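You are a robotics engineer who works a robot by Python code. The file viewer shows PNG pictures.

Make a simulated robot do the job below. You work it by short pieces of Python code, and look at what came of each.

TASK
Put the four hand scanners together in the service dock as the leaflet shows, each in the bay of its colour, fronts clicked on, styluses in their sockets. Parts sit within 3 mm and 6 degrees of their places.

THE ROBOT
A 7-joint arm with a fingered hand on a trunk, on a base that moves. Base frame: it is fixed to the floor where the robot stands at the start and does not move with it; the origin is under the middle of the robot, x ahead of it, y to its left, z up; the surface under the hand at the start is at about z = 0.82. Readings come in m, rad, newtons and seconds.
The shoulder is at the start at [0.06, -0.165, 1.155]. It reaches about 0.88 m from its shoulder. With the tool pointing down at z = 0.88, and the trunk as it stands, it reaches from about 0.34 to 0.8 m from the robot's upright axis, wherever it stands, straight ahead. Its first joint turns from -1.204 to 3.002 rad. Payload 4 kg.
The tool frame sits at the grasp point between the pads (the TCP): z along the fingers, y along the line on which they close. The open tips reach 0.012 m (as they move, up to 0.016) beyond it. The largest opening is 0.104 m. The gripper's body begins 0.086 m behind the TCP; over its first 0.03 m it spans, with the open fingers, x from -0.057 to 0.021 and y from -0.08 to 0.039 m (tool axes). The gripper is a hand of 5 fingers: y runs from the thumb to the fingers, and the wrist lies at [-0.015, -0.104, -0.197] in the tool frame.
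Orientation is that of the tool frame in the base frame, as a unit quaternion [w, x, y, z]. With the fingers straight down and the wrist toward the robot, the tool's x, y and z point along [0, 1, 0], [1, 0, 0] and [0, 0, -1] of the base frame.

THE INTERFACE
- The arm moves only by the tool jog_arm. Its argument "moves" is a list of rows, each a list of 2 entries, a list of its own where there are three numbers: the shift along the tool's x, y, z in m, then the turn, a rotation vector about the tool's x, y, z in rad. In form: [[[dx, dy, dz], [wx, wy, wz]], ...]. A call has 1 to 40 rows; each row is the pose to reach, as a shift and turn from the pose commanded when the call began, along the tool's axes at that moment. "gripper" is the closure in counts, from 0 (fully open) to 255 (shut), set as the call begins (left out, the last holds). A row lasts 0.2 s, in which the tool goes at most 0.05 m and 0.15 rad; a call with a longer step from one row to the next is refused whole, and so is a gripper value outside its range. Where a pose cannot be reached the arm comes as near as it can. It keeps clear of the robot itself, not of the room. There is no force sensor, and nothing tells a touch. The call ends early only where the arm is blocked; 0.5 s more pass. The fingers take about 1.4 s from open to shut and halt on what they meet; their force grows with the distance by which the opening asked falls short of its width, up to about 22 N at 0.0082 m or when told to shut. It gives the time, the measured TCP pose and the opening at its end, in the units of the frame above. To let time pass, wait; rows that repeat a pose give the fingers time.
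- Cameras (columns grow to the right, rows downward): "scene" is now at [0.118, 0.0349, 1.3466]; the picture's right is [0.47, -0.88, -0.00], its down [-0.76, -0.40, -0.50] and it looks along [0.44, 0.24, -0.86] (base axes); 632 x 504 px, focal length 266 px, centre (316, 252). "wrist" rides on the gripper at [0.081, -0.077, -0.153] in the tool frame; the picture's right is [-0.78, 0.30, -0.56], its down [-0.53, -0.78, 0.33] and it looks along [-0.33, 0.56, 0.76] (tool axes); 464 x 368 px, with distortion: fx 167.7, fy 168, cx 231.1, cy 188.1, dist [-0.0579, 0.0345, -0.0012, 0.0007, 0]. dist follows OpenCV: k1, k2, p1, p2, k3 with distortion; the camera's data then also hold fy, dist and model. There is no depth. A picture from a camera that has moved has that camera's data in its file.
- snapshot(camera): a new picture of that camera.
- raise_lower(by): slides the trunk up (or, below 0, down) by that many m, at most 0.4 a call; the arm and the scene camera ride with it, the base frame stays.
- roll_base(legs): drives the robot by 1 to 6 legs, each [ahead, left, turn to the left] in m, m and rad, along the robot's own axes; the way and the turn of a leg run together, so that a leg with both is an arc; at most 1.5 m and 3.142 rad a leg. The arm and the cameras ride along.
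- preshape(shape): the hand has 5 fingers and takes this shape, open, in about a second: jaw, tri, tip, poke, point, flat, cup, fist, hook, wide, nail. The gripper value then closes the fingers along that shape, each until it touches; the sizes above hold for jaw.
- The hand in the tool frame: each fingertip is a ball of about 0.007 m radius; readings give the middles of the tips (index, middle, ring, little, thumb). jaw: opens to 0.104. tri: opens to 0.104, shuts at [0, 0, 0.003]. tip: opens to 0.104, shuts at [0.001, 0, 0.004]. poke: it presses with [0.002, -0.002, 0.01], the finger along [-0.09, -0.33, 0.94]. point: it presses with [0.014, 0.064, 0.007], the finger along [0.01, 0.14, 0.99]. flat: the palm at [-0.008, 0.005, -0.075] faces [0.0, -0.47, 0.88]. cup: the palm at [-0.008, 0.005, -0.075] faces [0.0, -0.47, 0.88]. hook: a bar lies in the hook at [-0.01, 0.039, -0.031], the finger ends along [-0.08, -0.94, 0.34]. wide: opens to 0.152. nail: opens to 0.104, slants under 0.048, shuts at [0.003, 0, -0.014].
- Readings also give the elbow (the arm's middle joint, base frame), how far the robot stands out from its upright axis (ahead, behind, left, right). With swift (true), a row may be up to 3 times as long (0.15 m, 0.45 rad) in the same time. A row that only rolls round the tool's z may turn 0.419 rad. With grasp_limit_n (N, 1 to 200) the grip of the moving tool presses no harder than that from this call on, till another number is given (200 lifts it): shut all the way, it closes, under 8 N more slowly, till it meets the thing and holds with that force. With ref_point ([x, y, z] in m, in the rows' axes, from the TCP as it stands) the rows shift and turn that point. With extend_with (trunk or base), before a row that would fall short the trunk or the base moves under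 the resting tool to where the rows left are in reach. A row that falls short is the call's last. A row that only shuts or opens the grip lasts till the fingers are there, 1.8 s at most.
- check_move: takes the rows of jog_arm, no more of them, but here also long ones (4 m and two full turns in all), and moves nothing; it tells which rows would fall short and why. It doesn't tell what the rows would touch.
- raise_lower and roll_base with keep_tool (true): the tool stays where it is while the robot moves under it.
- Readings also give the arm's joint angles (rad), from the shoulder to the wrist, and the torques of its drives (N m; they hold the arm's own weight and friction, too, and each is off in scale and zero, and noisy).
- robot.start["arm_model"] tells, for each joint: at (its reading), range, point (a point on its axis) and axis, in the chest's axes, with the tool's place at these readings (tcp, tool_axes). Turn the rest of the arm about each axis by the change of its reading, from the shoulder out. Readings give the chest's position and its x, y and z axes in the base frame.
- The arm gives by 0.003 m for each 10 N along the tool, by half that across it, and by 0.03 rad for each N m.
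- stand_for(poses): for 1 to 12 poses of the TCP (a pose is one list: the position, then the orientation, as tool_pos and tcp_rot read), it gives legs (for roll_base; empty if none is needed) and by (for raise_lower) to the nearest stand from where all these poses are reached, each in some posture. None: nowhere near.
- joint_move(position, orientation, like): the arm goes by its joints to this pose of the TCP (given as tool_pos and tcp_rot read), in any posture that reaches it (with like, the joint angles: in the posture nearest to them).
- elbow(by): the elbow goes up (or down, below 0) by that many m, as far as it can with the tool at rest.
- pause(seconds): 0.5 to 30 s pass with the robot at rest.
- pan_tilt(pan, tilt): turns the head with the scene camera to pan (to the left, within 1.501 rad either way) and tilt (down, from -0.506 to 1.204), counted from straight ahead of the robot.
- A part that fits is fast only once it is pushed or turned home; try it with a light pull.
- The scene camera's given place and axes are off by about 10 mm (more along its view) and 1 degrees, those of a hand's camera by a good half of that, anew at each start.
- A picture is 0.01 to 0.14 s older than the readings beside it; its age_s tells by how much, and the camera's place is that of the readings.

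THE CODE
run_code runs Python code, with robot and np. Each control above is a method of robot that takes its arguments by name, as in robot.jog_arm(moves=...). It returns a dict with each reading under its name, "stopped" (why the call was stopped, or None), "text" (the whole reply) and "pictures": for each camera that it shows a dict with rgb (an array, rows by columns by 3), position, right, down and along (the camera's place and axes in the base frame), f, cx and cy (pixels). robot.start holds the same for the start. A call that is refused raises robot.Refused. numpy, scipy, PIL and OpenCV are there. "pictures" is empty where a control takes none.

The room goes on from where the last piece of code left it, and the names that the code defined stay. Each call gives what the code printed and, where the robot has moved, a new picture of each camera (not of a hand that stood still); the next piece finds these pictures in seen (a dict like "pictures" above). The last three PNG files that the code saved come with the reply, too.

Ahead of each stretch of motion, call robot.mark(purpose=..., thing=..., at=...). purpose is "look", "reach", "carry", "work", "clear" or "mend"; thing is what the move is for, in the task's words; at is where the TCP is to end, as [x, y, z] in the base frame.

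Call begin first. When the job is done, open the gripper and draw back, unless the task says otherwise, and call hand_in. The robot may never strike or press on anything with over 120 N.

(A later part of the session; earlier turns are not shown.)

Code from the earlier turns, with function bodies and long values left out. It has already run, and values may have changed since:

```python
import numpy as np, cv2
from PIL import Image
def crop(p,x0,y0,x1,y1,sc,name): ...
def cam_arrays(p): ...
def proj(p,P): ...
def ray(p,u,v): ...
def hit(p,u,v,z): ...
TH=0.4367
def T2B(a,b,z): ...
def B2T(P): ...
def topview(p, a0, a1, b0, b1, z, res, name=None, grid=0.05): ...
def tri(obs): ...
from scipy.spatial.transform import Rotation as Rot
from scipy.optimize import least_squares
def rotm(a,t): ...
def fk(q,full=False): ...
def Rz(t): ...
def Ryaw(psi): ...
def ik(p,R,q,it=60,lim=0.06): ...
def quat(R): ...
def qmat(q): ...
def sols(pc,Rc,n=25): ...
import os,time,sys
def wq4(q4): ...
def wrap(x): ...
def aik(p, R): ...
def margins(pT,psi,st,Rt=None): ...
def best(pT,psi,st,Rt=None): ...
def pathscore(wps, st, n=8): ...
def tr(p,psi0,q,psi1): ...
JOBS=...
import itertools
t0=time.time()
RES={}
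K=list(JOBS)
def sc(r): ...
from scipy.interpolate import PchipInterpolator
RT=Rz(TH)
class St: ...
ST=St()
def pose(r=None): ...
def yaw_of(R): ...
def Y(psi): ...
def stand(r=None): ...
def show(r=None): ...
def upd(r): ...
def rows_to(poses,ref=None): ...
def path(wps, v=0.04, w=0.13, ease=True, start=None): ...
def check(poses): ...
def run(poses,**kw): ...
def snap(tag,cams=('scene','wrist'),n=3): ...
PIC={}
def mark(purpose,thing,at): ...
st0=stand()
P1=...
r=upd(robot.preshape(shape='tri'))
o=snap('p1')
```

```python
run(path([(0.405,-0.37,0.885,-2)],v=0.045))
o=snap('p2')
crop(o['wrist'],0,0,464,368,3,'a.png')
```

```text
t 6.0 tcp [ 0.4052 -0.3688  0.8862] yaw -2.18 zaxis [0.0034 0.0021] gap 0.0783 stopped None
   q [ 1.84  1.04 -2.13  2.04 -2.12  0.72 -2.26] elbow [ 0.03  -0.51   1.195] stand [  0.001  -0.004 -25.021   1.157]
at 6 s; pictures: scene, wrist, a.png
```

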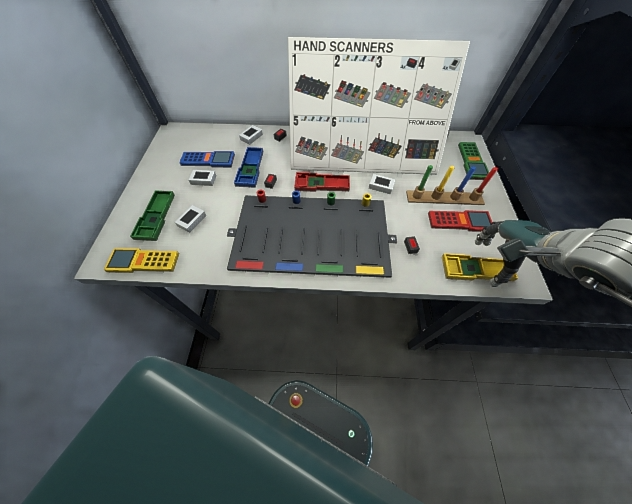

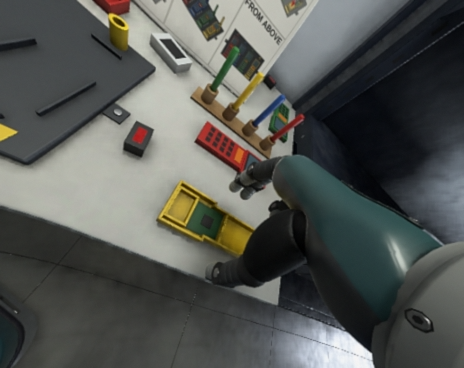

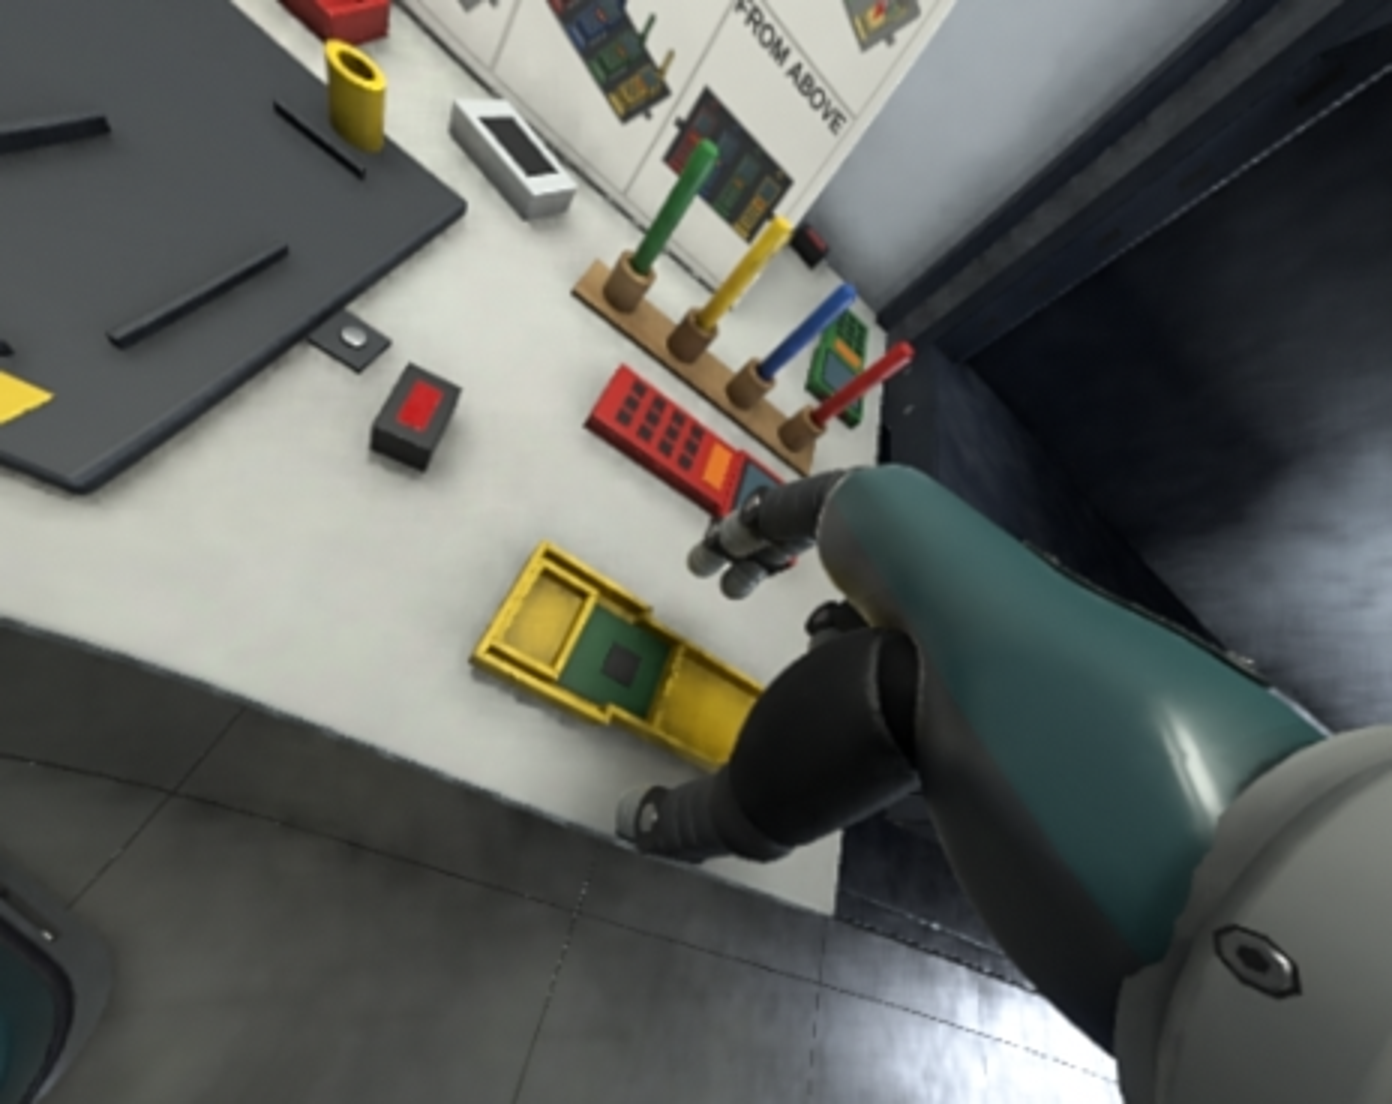

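```python
import shutil
print([shutil.which(x) for x in ('gcc','cc','clang','tcc','g++')])
def zoom(p,x0,y0,x1,y1,sc,name=None,gamma=1.0,step=10,pts=None):
    rgb=p['rgb'] if isinstance(p,dict) else p
    M=np.array([[1/sc,0,x0],[0,1/sc,y0]])
    im=cv2.warpAffine(np.ascontiguousarray(rgb),M,(int((x1-x0)*sc),int((y1-y0)*sc)),flags=cv2.INTER_CUBIC|cv2.WARP_INVERSE_MAP)
    if gamma!=1: im=(255*(im/255.)**gamma).astype(np.uint8)
    if pts is not None:
        for u,v in pts: cv2.drawMarker(im,(int(round((u-x0)*sc)),int(round((v-y0)*sc))),(255,0,255),cv2.MARKER_CROSS,9,1)
    if name: Image.fromarray(im).save(name)
    return im
zoom(PIC['p2_w'],145,170,265,265,12,'a.png')
zoom(PIC['p2_w'],0,0,170,170,8,'b.png',gamma=0.7)
zoom(PIC['p1_w'],0,0,240,280,5,'c.png',gamma=0.7)
for k in PIC:
    p=PIC[k]; c,R=cam_arrays(p); r=p['r']
    if p['cam']=='wrist':
        Rt=qmat(r['tcp_rot']); print(k,Rt.T@(c-np.array(r['tool_pos'])),(Rt.T@R).ravel())
    else: print(k,c,R.ravel(),r['chest position'],r['chest axes'],r['robot x, y, heading'])
```

```text
[None, None, None, None, None]
start_s [0.118  0.0349 1.3466] [ 0.4684 -0.7643  0.4433 -0.8835 -0.4047  0.2358 -0.0008 -0.5021 -0.8648] [0.0018, -0.0001, 1.1558] [[1.0, 0.0, -0.0016], [0.0, 1.0, 0.0], [0.0016, 0.0, 1.0]] [-0.0019, 0.0, 0.001]
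start_w [ 0.081  -0.0758 -0.1539] [-0.7757 -0.5366 -0.3322  0.297  -0.7748  0.5581 -0.5568  0.3342  0.7604]
p1_s [0.1192 0.0332 1.3462] [ 0.4684 -0.7647  0.4426 -0.8835 -0.4041  0.2369 -0.0023 -0.502  -0.8649] [0.0029, -0.0013, 1.1537] [[1.0, 0.0, -0.0025], [0.0, 1.0, 0.0013], [0.0025, -0.0013, 1.0]] [-0.0019, 0.0, 0.001]
p1_w [ 0.0797 -0.0763 -0.1525] [-0.7749 -0.5355 -0.3359  0.2962 -0.777   0.5555 -0.5584  0.3309  0.7608]
p2_s [0.119  0.0308 1.3485] [ 0.4684 -0.7646  0.4427 -0.8835 -0.4032  0.2384 -0.0038 -0.5028 -0.8644] [0.0026, -0.0031, 1.1572] [[1.0, 0.0, -0.0023], [0.0, 1.0, 0.003], [0.0023, -0.003, 1.0]] [-0.0019, 0.0, 0.001]
p2_w [ 0.0803 -0.0759 -0.153 ] [-0.7773 -0.5325 -0.3351  0.2941 -0.7785  0.5546 -0.5562  0.3325  0.7616]
at 6 s; pictures: a.png, b.png, c.png
```

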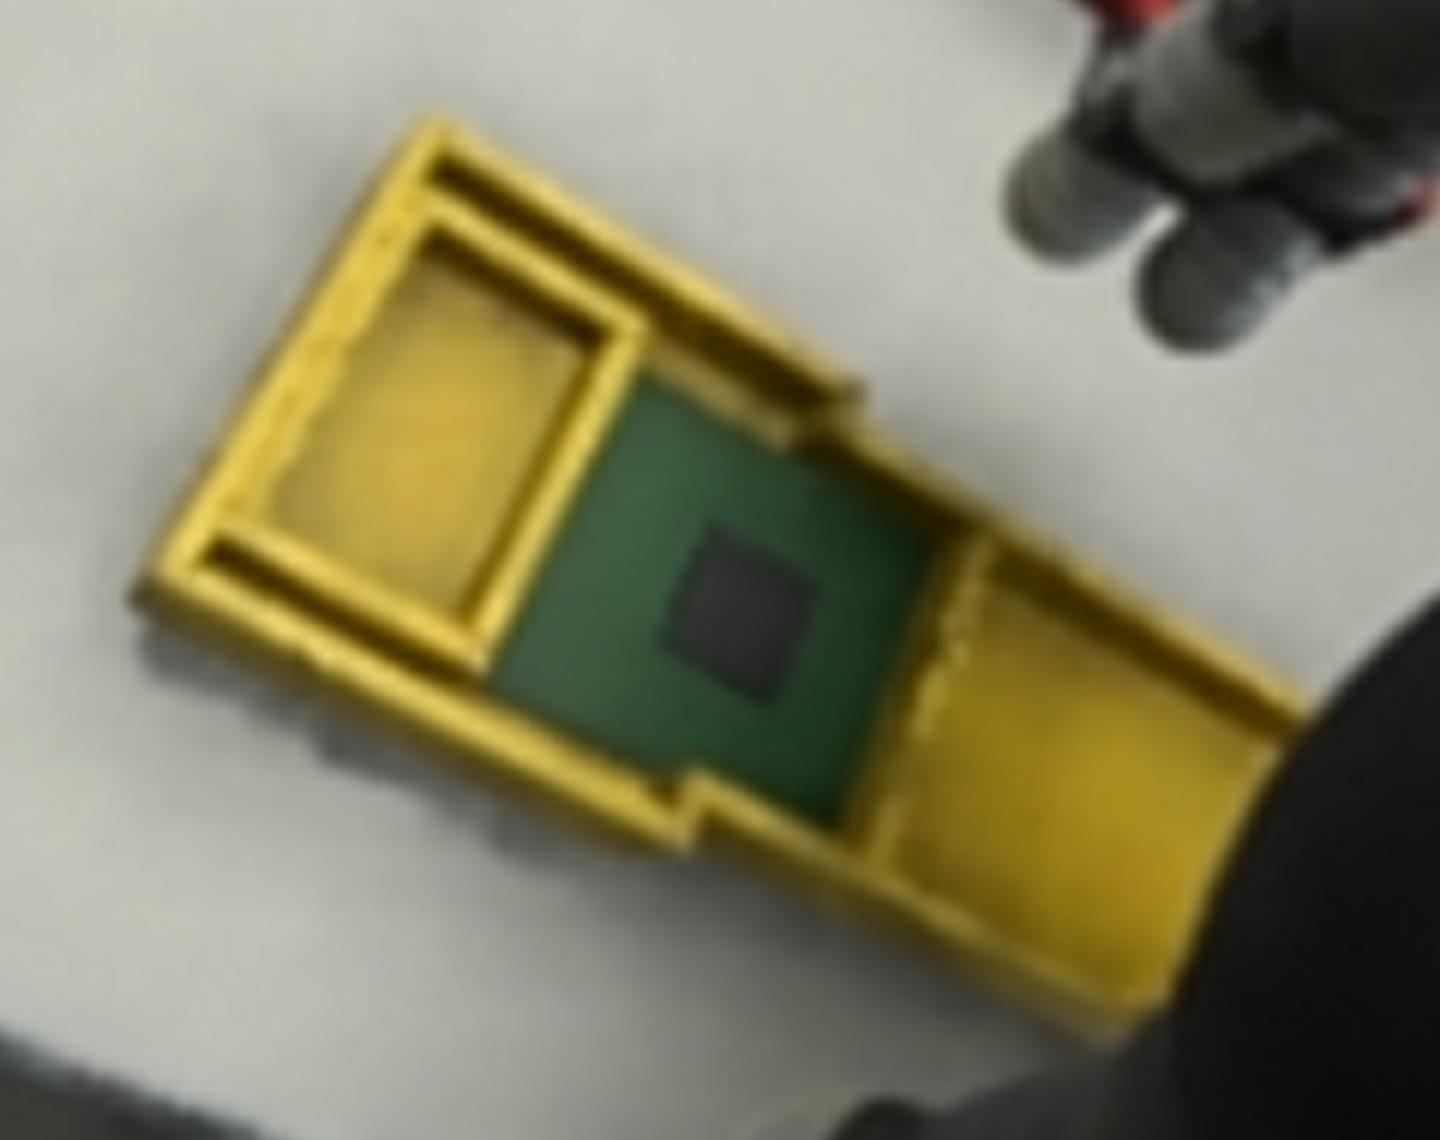

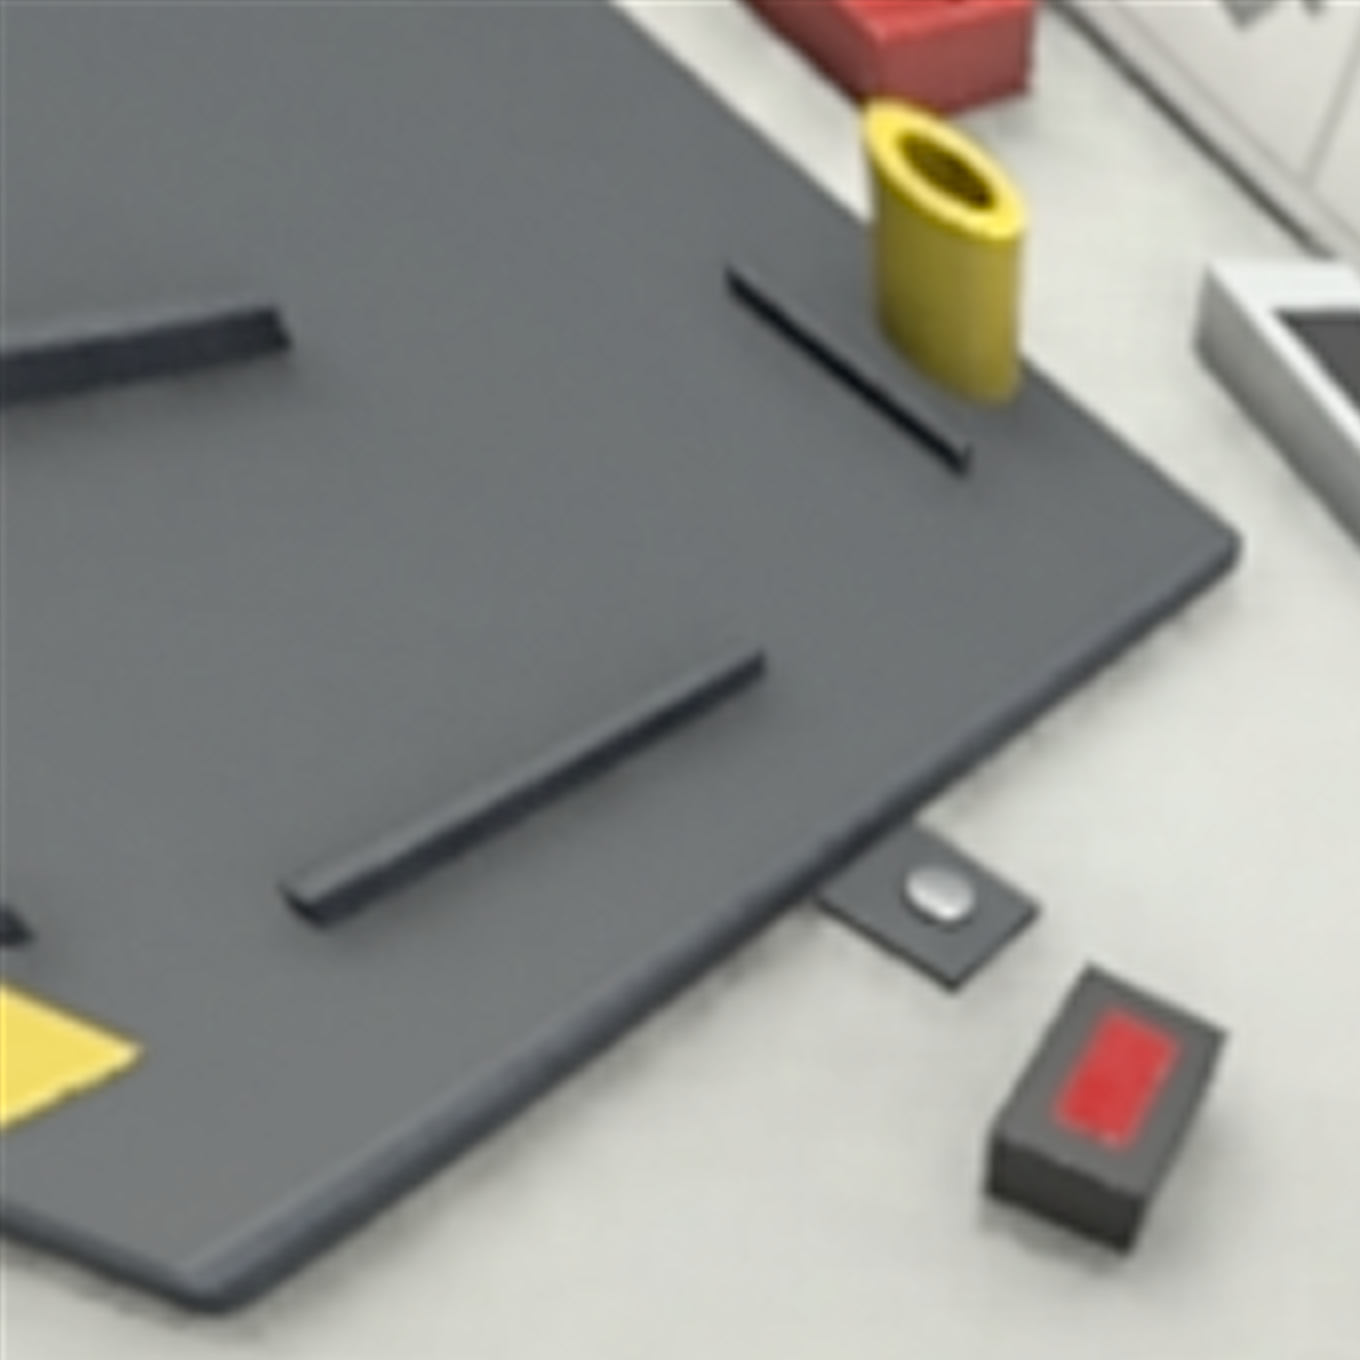

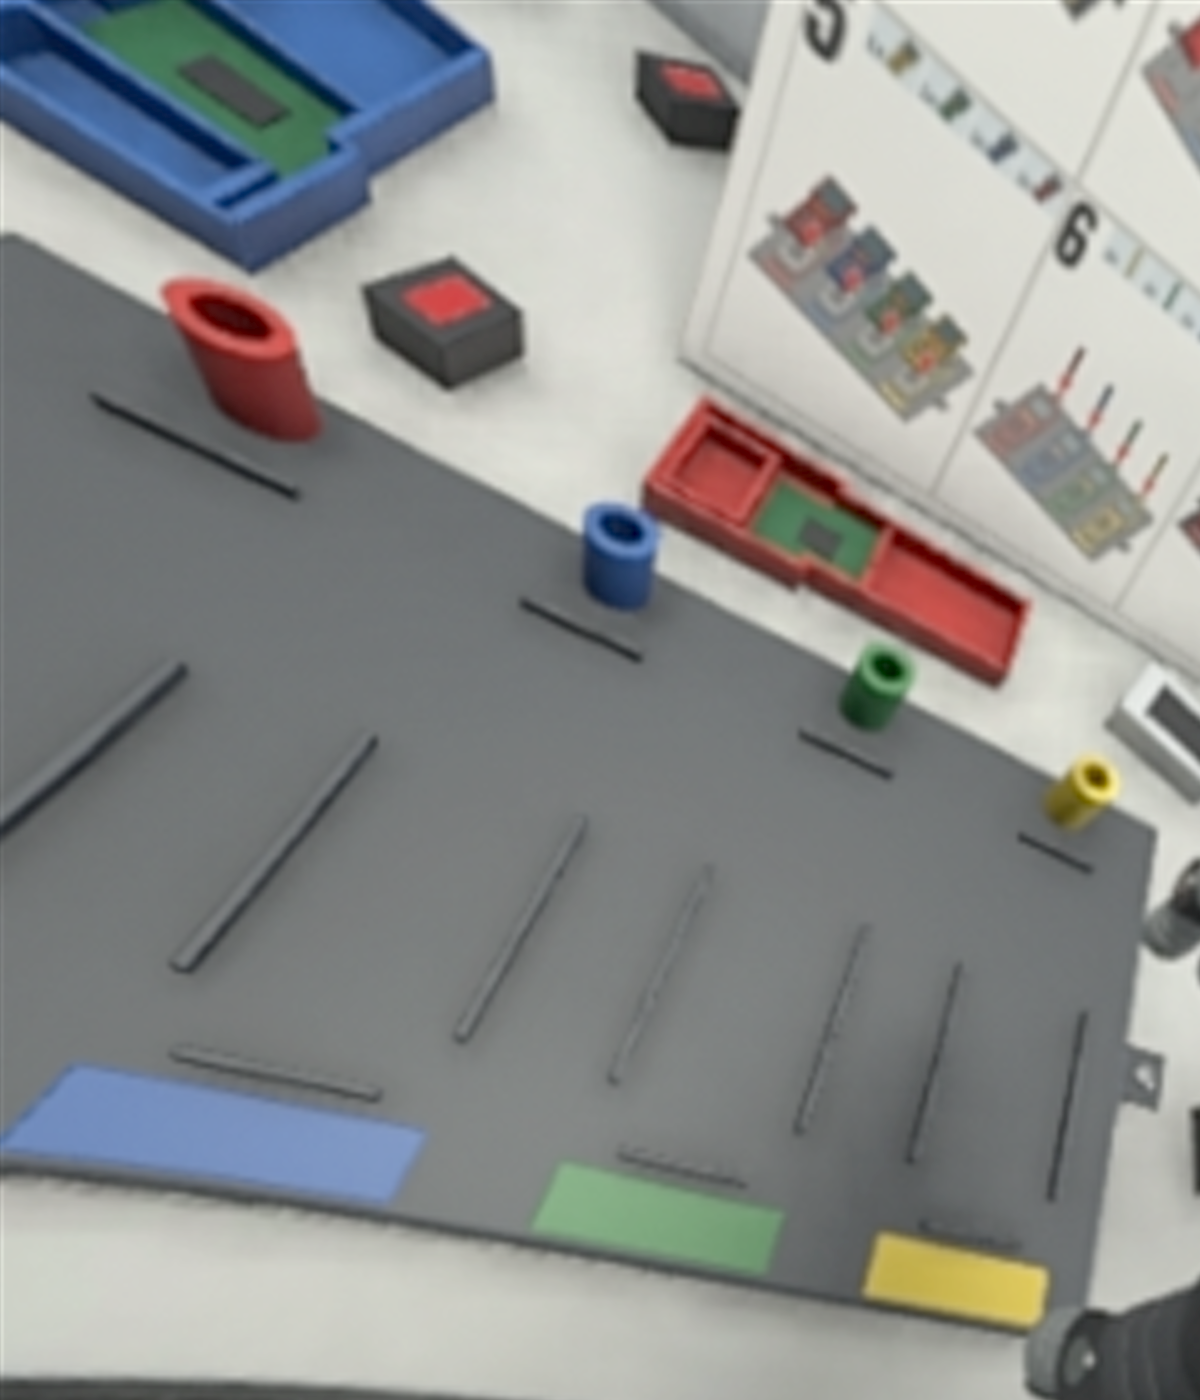

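```python
CAL={'wrist':np.zeros(6),'scene':np.zeros(6)}
def cam(p,cal=None):
    # camera in the table frame, corrected
    c,R=cam_arrays(p); U,_,Vt=np.linalg.svd(R); R=U@Vt
    d=(cal or CAL)[p['cam']]
    return RT.T@(c+R@d[:3]), RT.T@R@Rot.from_rotvec(d[3:6]).as_matrix()
def pj(p,P,cR=None):
    c,R=cR or cam(p); Q=(np.asarray(P,float)-c)@R
    zz=np.maximum(Q[...,2],1e-3); x=Q[...,0]/zz; y=Q[...,1]/zz
    if 'dist' in p:
        k1,k2,p1,p2,k3=p['dist']; r2=x*x+y*y; g=1+k1*r2+k2*r2**2
        x,y=x*g+2*p1*x*y+p2*(r2+2*x*x), y*g+p1*(r2+2*y*y)+2*p2*x*y
    return np.stack([p['cx']+p['f']*x,p['cy']+p.get('fy',p['f'])*y],-1)
def und(p,uv):
    uv=np.asarray(uv,float)
    xd=(uv[...,0]-p['cx'])/p['f']; yd=(uv[...,1]-p['cy'])/p.get('fy',p['f']); x,y=xd.copy(),yd.copy()
    if 'dist' in p:
        k1,k2,p1,p2,k3=p['dist']
        for i in range(25):
            r2=x*x+y*y; g=1+k1*r2+k2*r2**2
            x,y=0.3*x+0.7*(xd-2*p1*x*y-p2*(r2+2*x*x))/g,0.3*y+0.7*(yd-p1*(r2+2*y*y)-2*p2*x*y)/g
    return np.stack([x,y,np.ones_like(x)],-1)
def hitT(p,u,v,z):
    c,R=cam(p); d=R@und(p,np.array([u,v],float)); return c+d*(z-c[2])/d[2]
OBS={
'start_s':dict(sR=(261.25,191.6),sB=(296.6,192.4),sG=(332.25,194.1),sY=(368.1,195.6),scR=(393.6,237.9),m3=(414.1,242.4),yFR=(384.6,266.1),yFL=(356.6,265.4),gFL=(317.1,263.9),gFR=(343.75,264.75),m2=(270.75,177.6),m1=(280.6,130.9),scL=(231.75,230.9),chipY=(472.1,267.4),chipR=(317,181.2),chipB=(249.6,169.6),bat4=(383.3,180.7)),
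'start_w':dict(sR=(143.9,172.3),sB=(172.7,177.7),sG=(196.8,182.7),sY=(217.9,187.1),scL=(114.3,203.9),m2=(149.7,157.1),m3=(238.3,220.2),yFL=(208.8,235.1),yFR=(223.6,235.6),gFL=(184.9,234.8),gFR=(201.7,235.1),m1=(157.1,113.3),chipR=(184.4,166),bat4=(225,174)),
'p1_w':dict(sR=(45.6,62.8),sB=(124,105.2),sG=(177,132.6),sY=(219.2,155.2),m2=(89.4,59.6),m1=(138,16),gFL=(112.4,232.4),gFR=(157,242.2),yFL=(175.8,246.6),yFR=(210,253.6),scR=(229.4,215.4),m3=(247.7,229.2),chipR=(164.2,107.6),chipB=(46.6,18),bat4=(236.5,145.2)),
'p2_w':dict(sY=(118.1,21.2),scR=(117.3,111.3),m3=(139.6,134.7),yFR=(17.9,131.3),chipY=(206.7,221.2),bat4=(172.6,47.9))}
names=sorted({k for o in OBS.values() for k in o})
X0=np.array([hitT(PIC['start_s'],*OBS['start_s'][n],0.825) for n in names])
def res(x):
    cal={'wrist':x[:6],'scene':x[6:12]}; X=x[12:].reshape(-1,3); out=[x[:3]/0.005,x[3:6]/0.009,x[6:9]/0.01,x[9:12]/0.017]
    for k,o in OBS.items():
        out.append(((pj(PIC[k],X[[names.index(n) for n in o]],cam(PIC[k],cal))-np.array(list(o.values())))/0.3).ravel())
    return np.concatenate(out)
so=least_squares(res,np.r_[np.zeros(12),X0.ravel()],loss='soft_l1',x_scale=0.001)
sd=np.sqrt(np.diag(np.linalg.inv(so.jac.T@so.jac)))
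print(so.x[:12],sd[:12],np.sqrt(np.mean(so.fun[12:]**2))*0.3,sep='\n')
CAL={'wrist':so.x[:6].copy(),'scene':so.x[6:12].copy()}
for n,X,e in zip(names,so.x[12:].reshape(-1,3),sd[12:].reshape(-1,3)): print(n,X,e)
```

```text
[-0.0006 -0.0005  0.0043 -0.0017  0.0145 -0.0014  0.0048 -0.0149 -0.0106  0.0002  0.0134  0.003 ]
[0.0045 0.0046 0.0064 0.003  0.0028 0.0024 0.0057 0.0057 0.0069 0.005  0.0048 0.0031]
0.16046051477982595
bat4 [ 0.6639 -0.1877  0.8411] [0.0043 0.0038 0.006 ]
chipB [0.7072 0.1864 0.8226] [0.0055 0.0046 0.0068]
chipR [ 0.6669 -0.0093  0.8268] [0.0049 0.0039 0.0064]
chipY [ 0.4116 -0.3641  0.8374] [0.0054 0.0045 0.0076]
gFL [ 0.4068 -0.0187  0.8326] [0.0049 0.0044 0.0063]
gFR [ 0.4066 -0.0784  0.8345] [0.0049 0.0044 0.0064]
m1 [0.8627 0.1133 0.8382] [0.0047 0.0036 0.0061]
m2 [0.6636 0.118  0.8377] [0.0045 0.004  0.0061]
m3 [ 0.4665 -0.2407  0.8441] [0.0048 0.0042 0.006 ]
sB [0.5928 0.0408 0.8593] [0.0047 0.004  0.0062]
sG [ 0.5918 -0.0483  0.8605] [0.005  0.004  0.0066]
sR [0.5935 0.1309 0.8576] [0.0046 0.0041 0.006 ]
sY [ 0.5923 -0.1394  0.8586] [0.0044 0.004  0.0059]
scL [0.492  0.1934 0.8254] [0.0049 0.0044 0.0065]
scR [ 0.4879 -0.2011  0.8299] [0.0047 0.0041 0.006 ]
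yFL [ 0.4064 -0.1076  0.8342] [0.0049 0.0044 0.0063]
yFR [ 0.4065 -0.1694  0.8351] [0.0048 0.0043 0.0059]
at 6 s; pictures: none, as the robot has not moved
```

```python
def tipsT(p):
    t,R=pose(p['r']); return t+np.array(p['r']['fingertips'])@R.T
def circ(p,C,r,n=24):
    c,_=cam(p); d=(C-c)/np.linalg.norm(C-c); e=np.cross(d,[0.3,0.5,0.8]); e/=np.linalg.norm(e); f=np.cross(d,e)
    t=np.linspace(0,2*np.pi,n,endpoint=False)[:,None]; return pj(p,C+r*(np.cos(t)*e+np.sin(t)*f))
def tipview(k,box,sc,name,idx=(0,1,4)):
    p=PIC[k]; pts=np.concatenate([np.r_[circ(p,C,0.007),pj(p,C)[None]] for C in tipsT(p)[list(idx)]])
    print(k,pj(p,tipsT(p)).round(1).tolist())
    zoom(p,*box,sc,name,gamma=0.6,pts=pts)
tipview('p2_w',(190,170,270,295),10,'a.png')
tipview('p2_s',(465,215,535,295),14,'b.png')
tipview('start_s',(135,10,300,130),9,'c.png',(0,1,2,3,4))
```

```text
p2_w [[233.2, 184.2], [243.2, 191.0], [284.8, 229.6], [299.2, 234.4], [212.4, 264.2]]
p2_s [[475.6, 241.0], [483.4, 241.5], [517.4, 250.0], [525.9, 248.7], [490.4, 281.0]]
start_s [[243.6, 50.9], [257.8, 55.8], [271.8, 55.6], [282.5, 35.0], [161.4, 113.1]]
at 6 s; pictures: a.png, b.png, c.png
```

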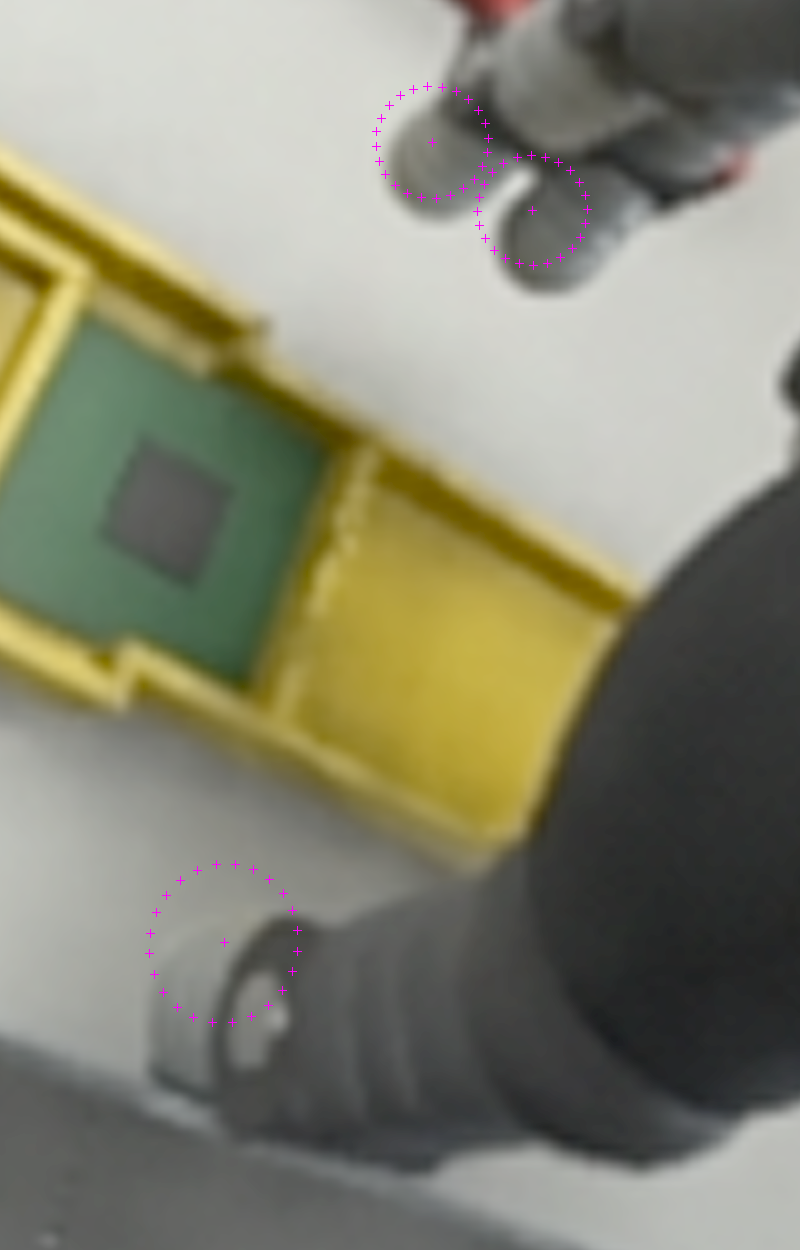

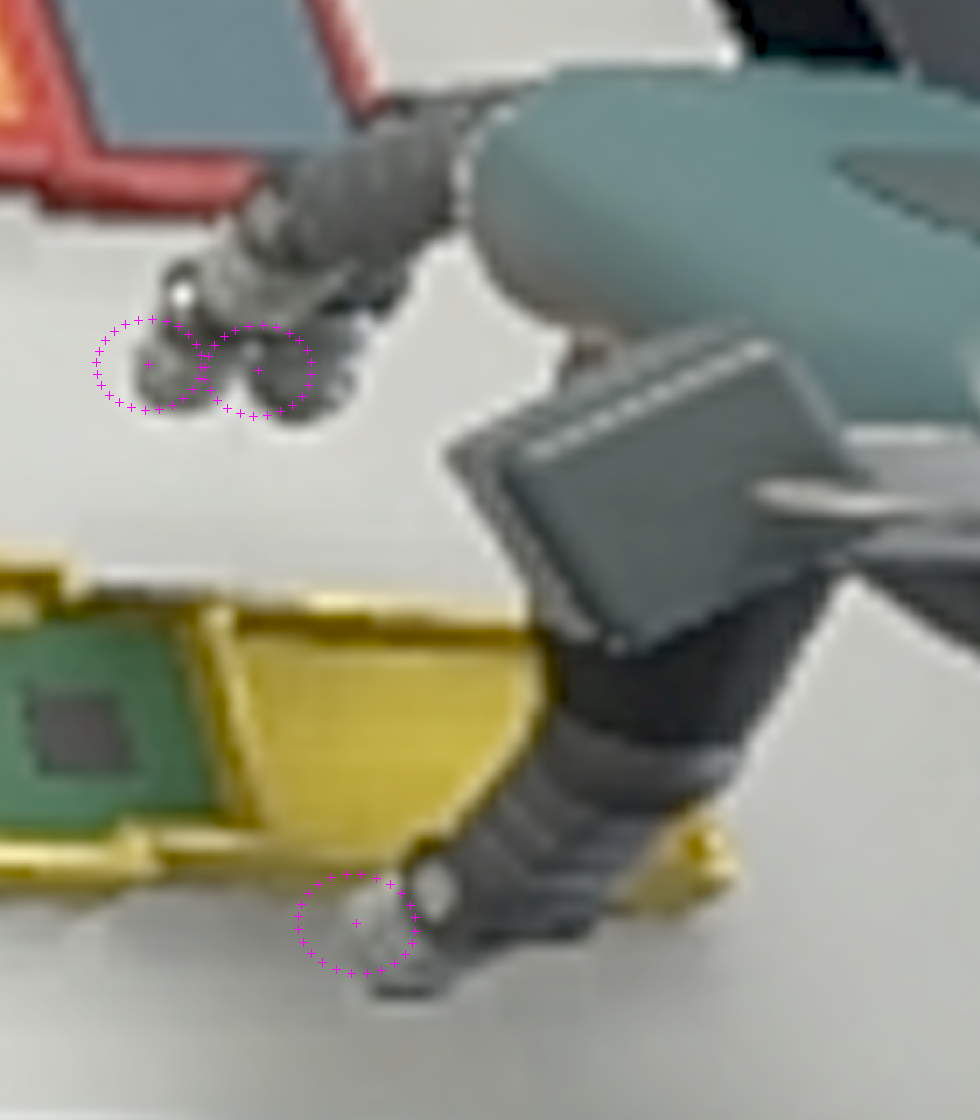

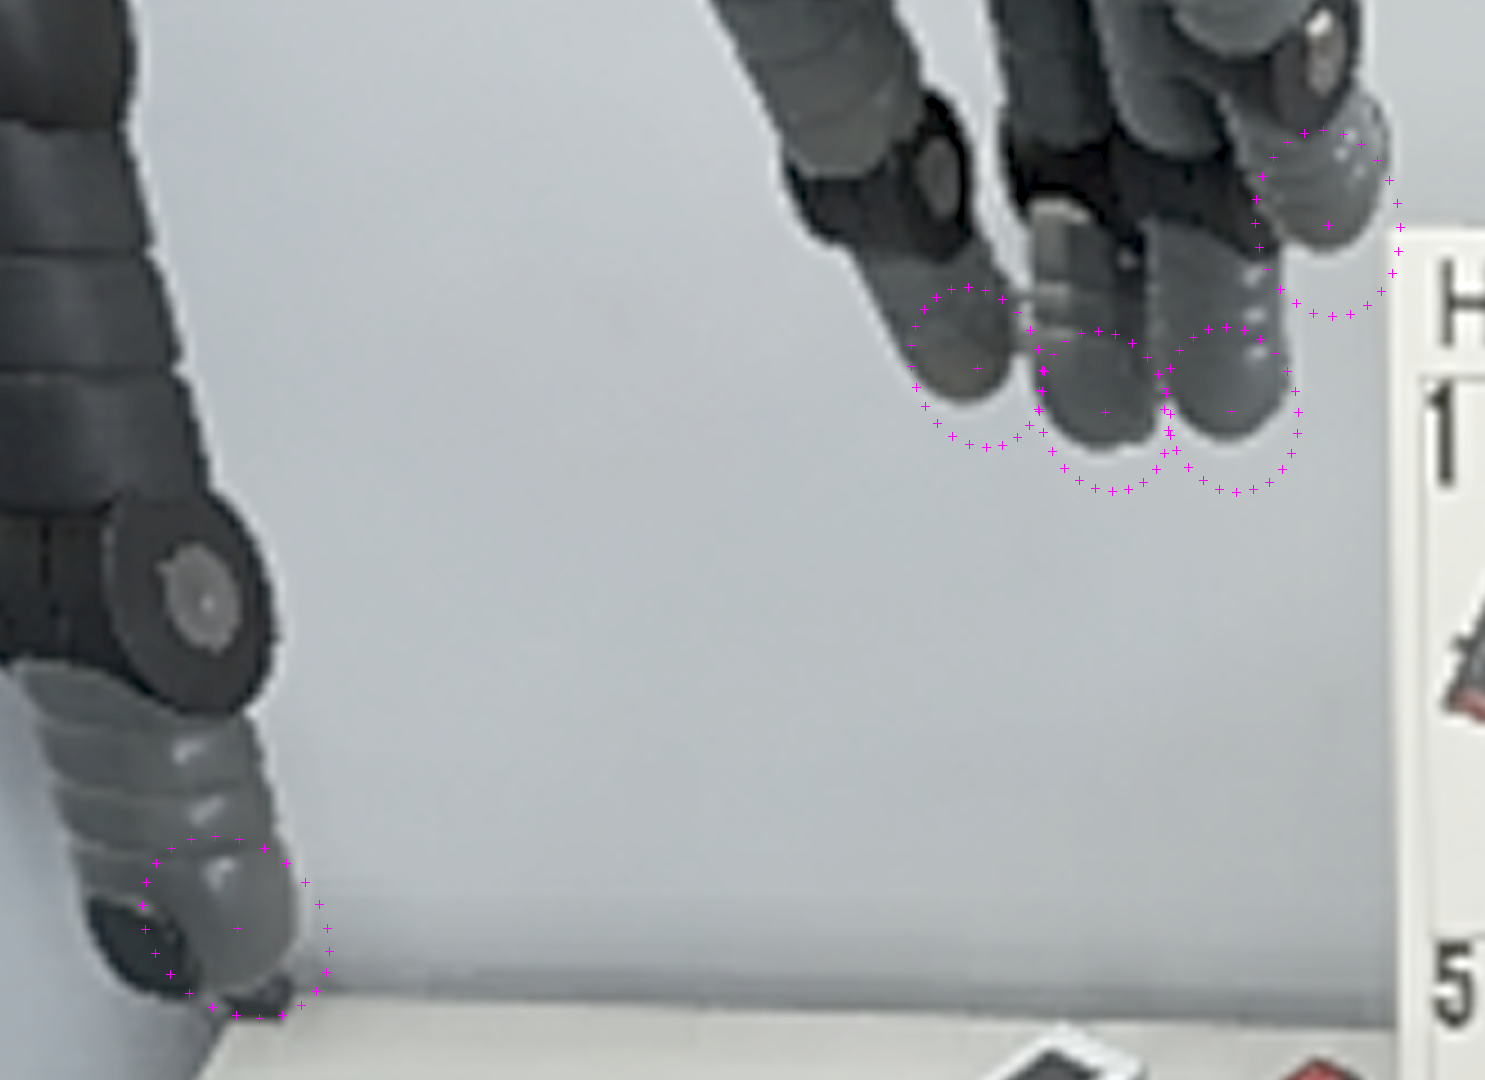

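```python
TIPO={'p2_w':{0:(234.0,186.8,1),1:(244.9,194.3,1),4:(211.5,269.5,2.5)},'p2_s':{0:(477.7,241.6,0.6),1:(486.1,242.1,0.6),4:(493.4,281.8,1)},
'start_s':{0:(241.4,47.8,1.5),1:(256.9,52.2,1.5),2:(271,51.1,1.5),3:(281.9,30,1.5),4:(157.8,109.4,2.5)}}
GRP=[['sR','sB','sG','sY'],['gFL','gFR','yFL','yFR'],['m1','m2','m3'],['chipB','chipR','chipY'],['scL','scR']]
def res2(x):
    cal={'wrist':x[:6],'scene':x[6:12]}; X=x[12:].reshape(-1,3); out=[res(x)]
    for k,o in TIPO.items():
        uv=pj(PIC[k],tipsT(PIC[k]),cam(PIC[k],cal))
        for i,(u,v,sg) in o.items(): out.append((uv[i]-[u,v])/sg)
    for g_ in GRP:
        zz=X[[names.index(n) for n in g_],2]; out.append((zz-zz.mean())/0.0003)
    return np.concatenate(out)
so=least_squares(res2,so.x,loss='soft_l1',x_scale=0.001)
sd=np.sqrt(np.diag(np.linalg.inv(so.jac.T@so.jac)))
print(so.x[:12],sd[:12],so.fun[12:].round(1),sep='\n')
CAL={'wrist':so.x[:6].copy(),'scene':so.x[6:12].copy()}
PTS=dict(zip(names,so.x[12:].reshape(-1,3)))
for n,X,e in zip(names,so.x[12:].reshape(-1,3),sd[12:].reshape(-1,3)): print(n,X,e)
```

```text
[-0.0018 -0.0033  0.0088 -0.0001  0.0134  0.003   0.0037 -0.0146 -0.0028  0.0065  0.0144  0.0074]
[0.0007 0.0007 0.0016 0.0015 0.0015 0.0021 0.0012 0.0018 0.0011 0.0032 0.0023 0.0016]
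[-0.9 -0.3 -0.4  0.8 -0.9 -0.5  0.4 -0.3  2.2 -1.3 -0.5  0.6  0.1  0.3  1.  -0.3  0.3 -0.7  0.3 -0.2  0.3 -0.1 -1.1  0.7 -0.7 -1.  -1.   0.6  1.   0.4  0.5
  0.5  0.3 -0.2  0.4  0.9 -0.6  0.4  0.  -0.7  0.5 -1.4  0.7  0.9  1.6  2.   0.2 -0.3  0.2  1.2 -0.8 -0.7  0.4  1.3 -0.8  0.7  1.2  0.9 -0.4  0.4 -0.   2.1
  0.2 -0.2  0.8 -0.4  0.2  1.2 -0.6  0.5 -0.1 -0.9  0.8 -1.5 -0.3 -0.1  0.1 -0.1 -0.6 -0.3  0.2 -0.3 -0.6 -1.5 -0.9 -1.5 -0.  -0.8  0.  -0.3 -0.2 -0.7 -0.1
 -0.  -0.7  1.1  0.2  1.  -0.1  0.2  0.6 -0.  -0.   0.1  0.4 -0.1 -0.3 -0.8  0.9  0.1  0.4  0.2 -0.4  0.   0.2  0.3  0.3 -0.3 -0.3  0.1 -0.1  0.5 -0.1  0.1
 -0.5  0.3 -0.1  0.1  0.1  0.  -0.1  0.  -0.   0.1 -0.3 -0.4  0.7 -0.1 -0.   0.1 -0.2  0.2]
bat4 [ 0.6681 -0.1871  0.8395] [0.0013 0.0008 0.0014]
chipB [0.7081 0.1834 0.8254] [0.0026 0.0018 0.0021]
chipR [ 0.6716 -0.0091  0.8255] [0.0021 0.0009 0.0021]
chipY [ 0.4198 -0.3664  0.8255] [0.0012 0.0012 0.0021]
gFL [ 0.4117 -0.0178  0.8323] [0.0011 0.0008 0.0013]
gFR [ 0.4117 -0.0773  0.8323] [0.001  0.0008 0.0013]
m1 [0.8647 0.1119 0.8398] [0.0025 0.0012 0.0015]
m2 [0.6654 0.1163 0.8398] [0.0018 0.001  0.0015]
m3 [ 0.472  -0.2395  0.8402] [0.0011 0.0008 0.0015]
sB [0.5984 0.0411 0.8569] [0.0012 0.0009 0.0014]
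sG [ 0.5979 -0.0481  0.8569] [0.0013 0.0009 0.0014]
sR [0.5981 0.1305 0.8568] [0.0012 0.0009 0.0014]
sY [ 0.5967 -0.1388  0.8569] [0.0011 0.0008 0.0013]
scL [0.4966 0.1927 0.8269] [0.0017 0.0011 0.0015]
scR [ 0.4931 -0.1999  0.827 ] [0.0013 0.0008 0.0015]
yFL [ 0.4113 -0.1063  0.8323] [0.0011 0.0009 0.0013]
yFR [ 0.4116 -0.168   0.8324] [0.001  0.0008 0.0013]
at 6 s; pictures: none, as the robot has not moved
```

```python
def tv(p,a0,a1,b0,b1,z,res,name=None,grid=0.01,gamma=0.8):
    if isinstance(p,str): p=PIC[p]
    A=a1-np.arange(int((a1-a0)/res))*res; Bv=b1-np.arange(int((b1-b0)/res))*res
    AA,BB=np.meshgrid(A,Bv,indexing='ij')
    uv=pj(p,np.stack([AA,BB,np.full_like(AA,z)],-1)).astype(np.float32)
    im=cv2.remap(np.ascontiguousarray(p['rgb']),uv[...,0],uv[...,1],cv2.INTER_CUBIC)
    im=(255*(im/255.)**gamma).astype(np.uint8)
    if grid:
        for a in np.arange(np.ceil(a0/grid)*grid,a1,grid):
            y=int(round((a1-a)/res)); cv2.putText(im,'%.0f'%(a*1000),(2,y+4),0,0.4,(255,0,255),1)
            for b in np.arange(np.ceil(b0/grid)*grid,b1,grid):
                x=int(round((b1-b)/res)); cv2.drawMarker(im,(x,y),(255,0,255),cv2.MARKER_CROSS,5,1)
        for b in np.arange(np.ceil(b0/grid)*grid,b1,grid):
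            x=int(round((b1-b)/res)); cv2.putText(im,'%.0f'%(b*1000),(x-14,12),0,0.4,(255,0,255),1)
    if name: Image.fromarray(im).save(name)
    return im
def save(name,*ims,axis=0):
    if axis==0:
        W=max(i.shape[1] for i in ims); ims=[np.pad(i,((0,3),(0,W-i.shape[1]),(0,0))) for i in ims]
    else:
        H=max(i.shape[0] for i in ims); ims=[np.pad(i,((0,H-i.shape[0]),(0,3),(0,0))) for i in ims]
    Image.fromarray(np.concatenate(ims,axis)).save(name)
save('a.png',tv('p2_w',0.37,0.46,-0.47,-0.28,0.838,0.00015),tv('start_s',0.37,0.46,-0.47,-0.28,0.838,0.00015))
tv('p1_w',0.38,0.63,-0.2,0.16,0.8323,0.00025,'b.png',gamma=0.6)
save('c.png',tv('p1_w',0.63,0.72,-0.11,0.08,0.838,0.00015),tv('start_s',0.63,0.72,-0.11,0.08,0.838,0.00015))
```

```text
at 6 s; pictures: a.png, b.png, c.png
```

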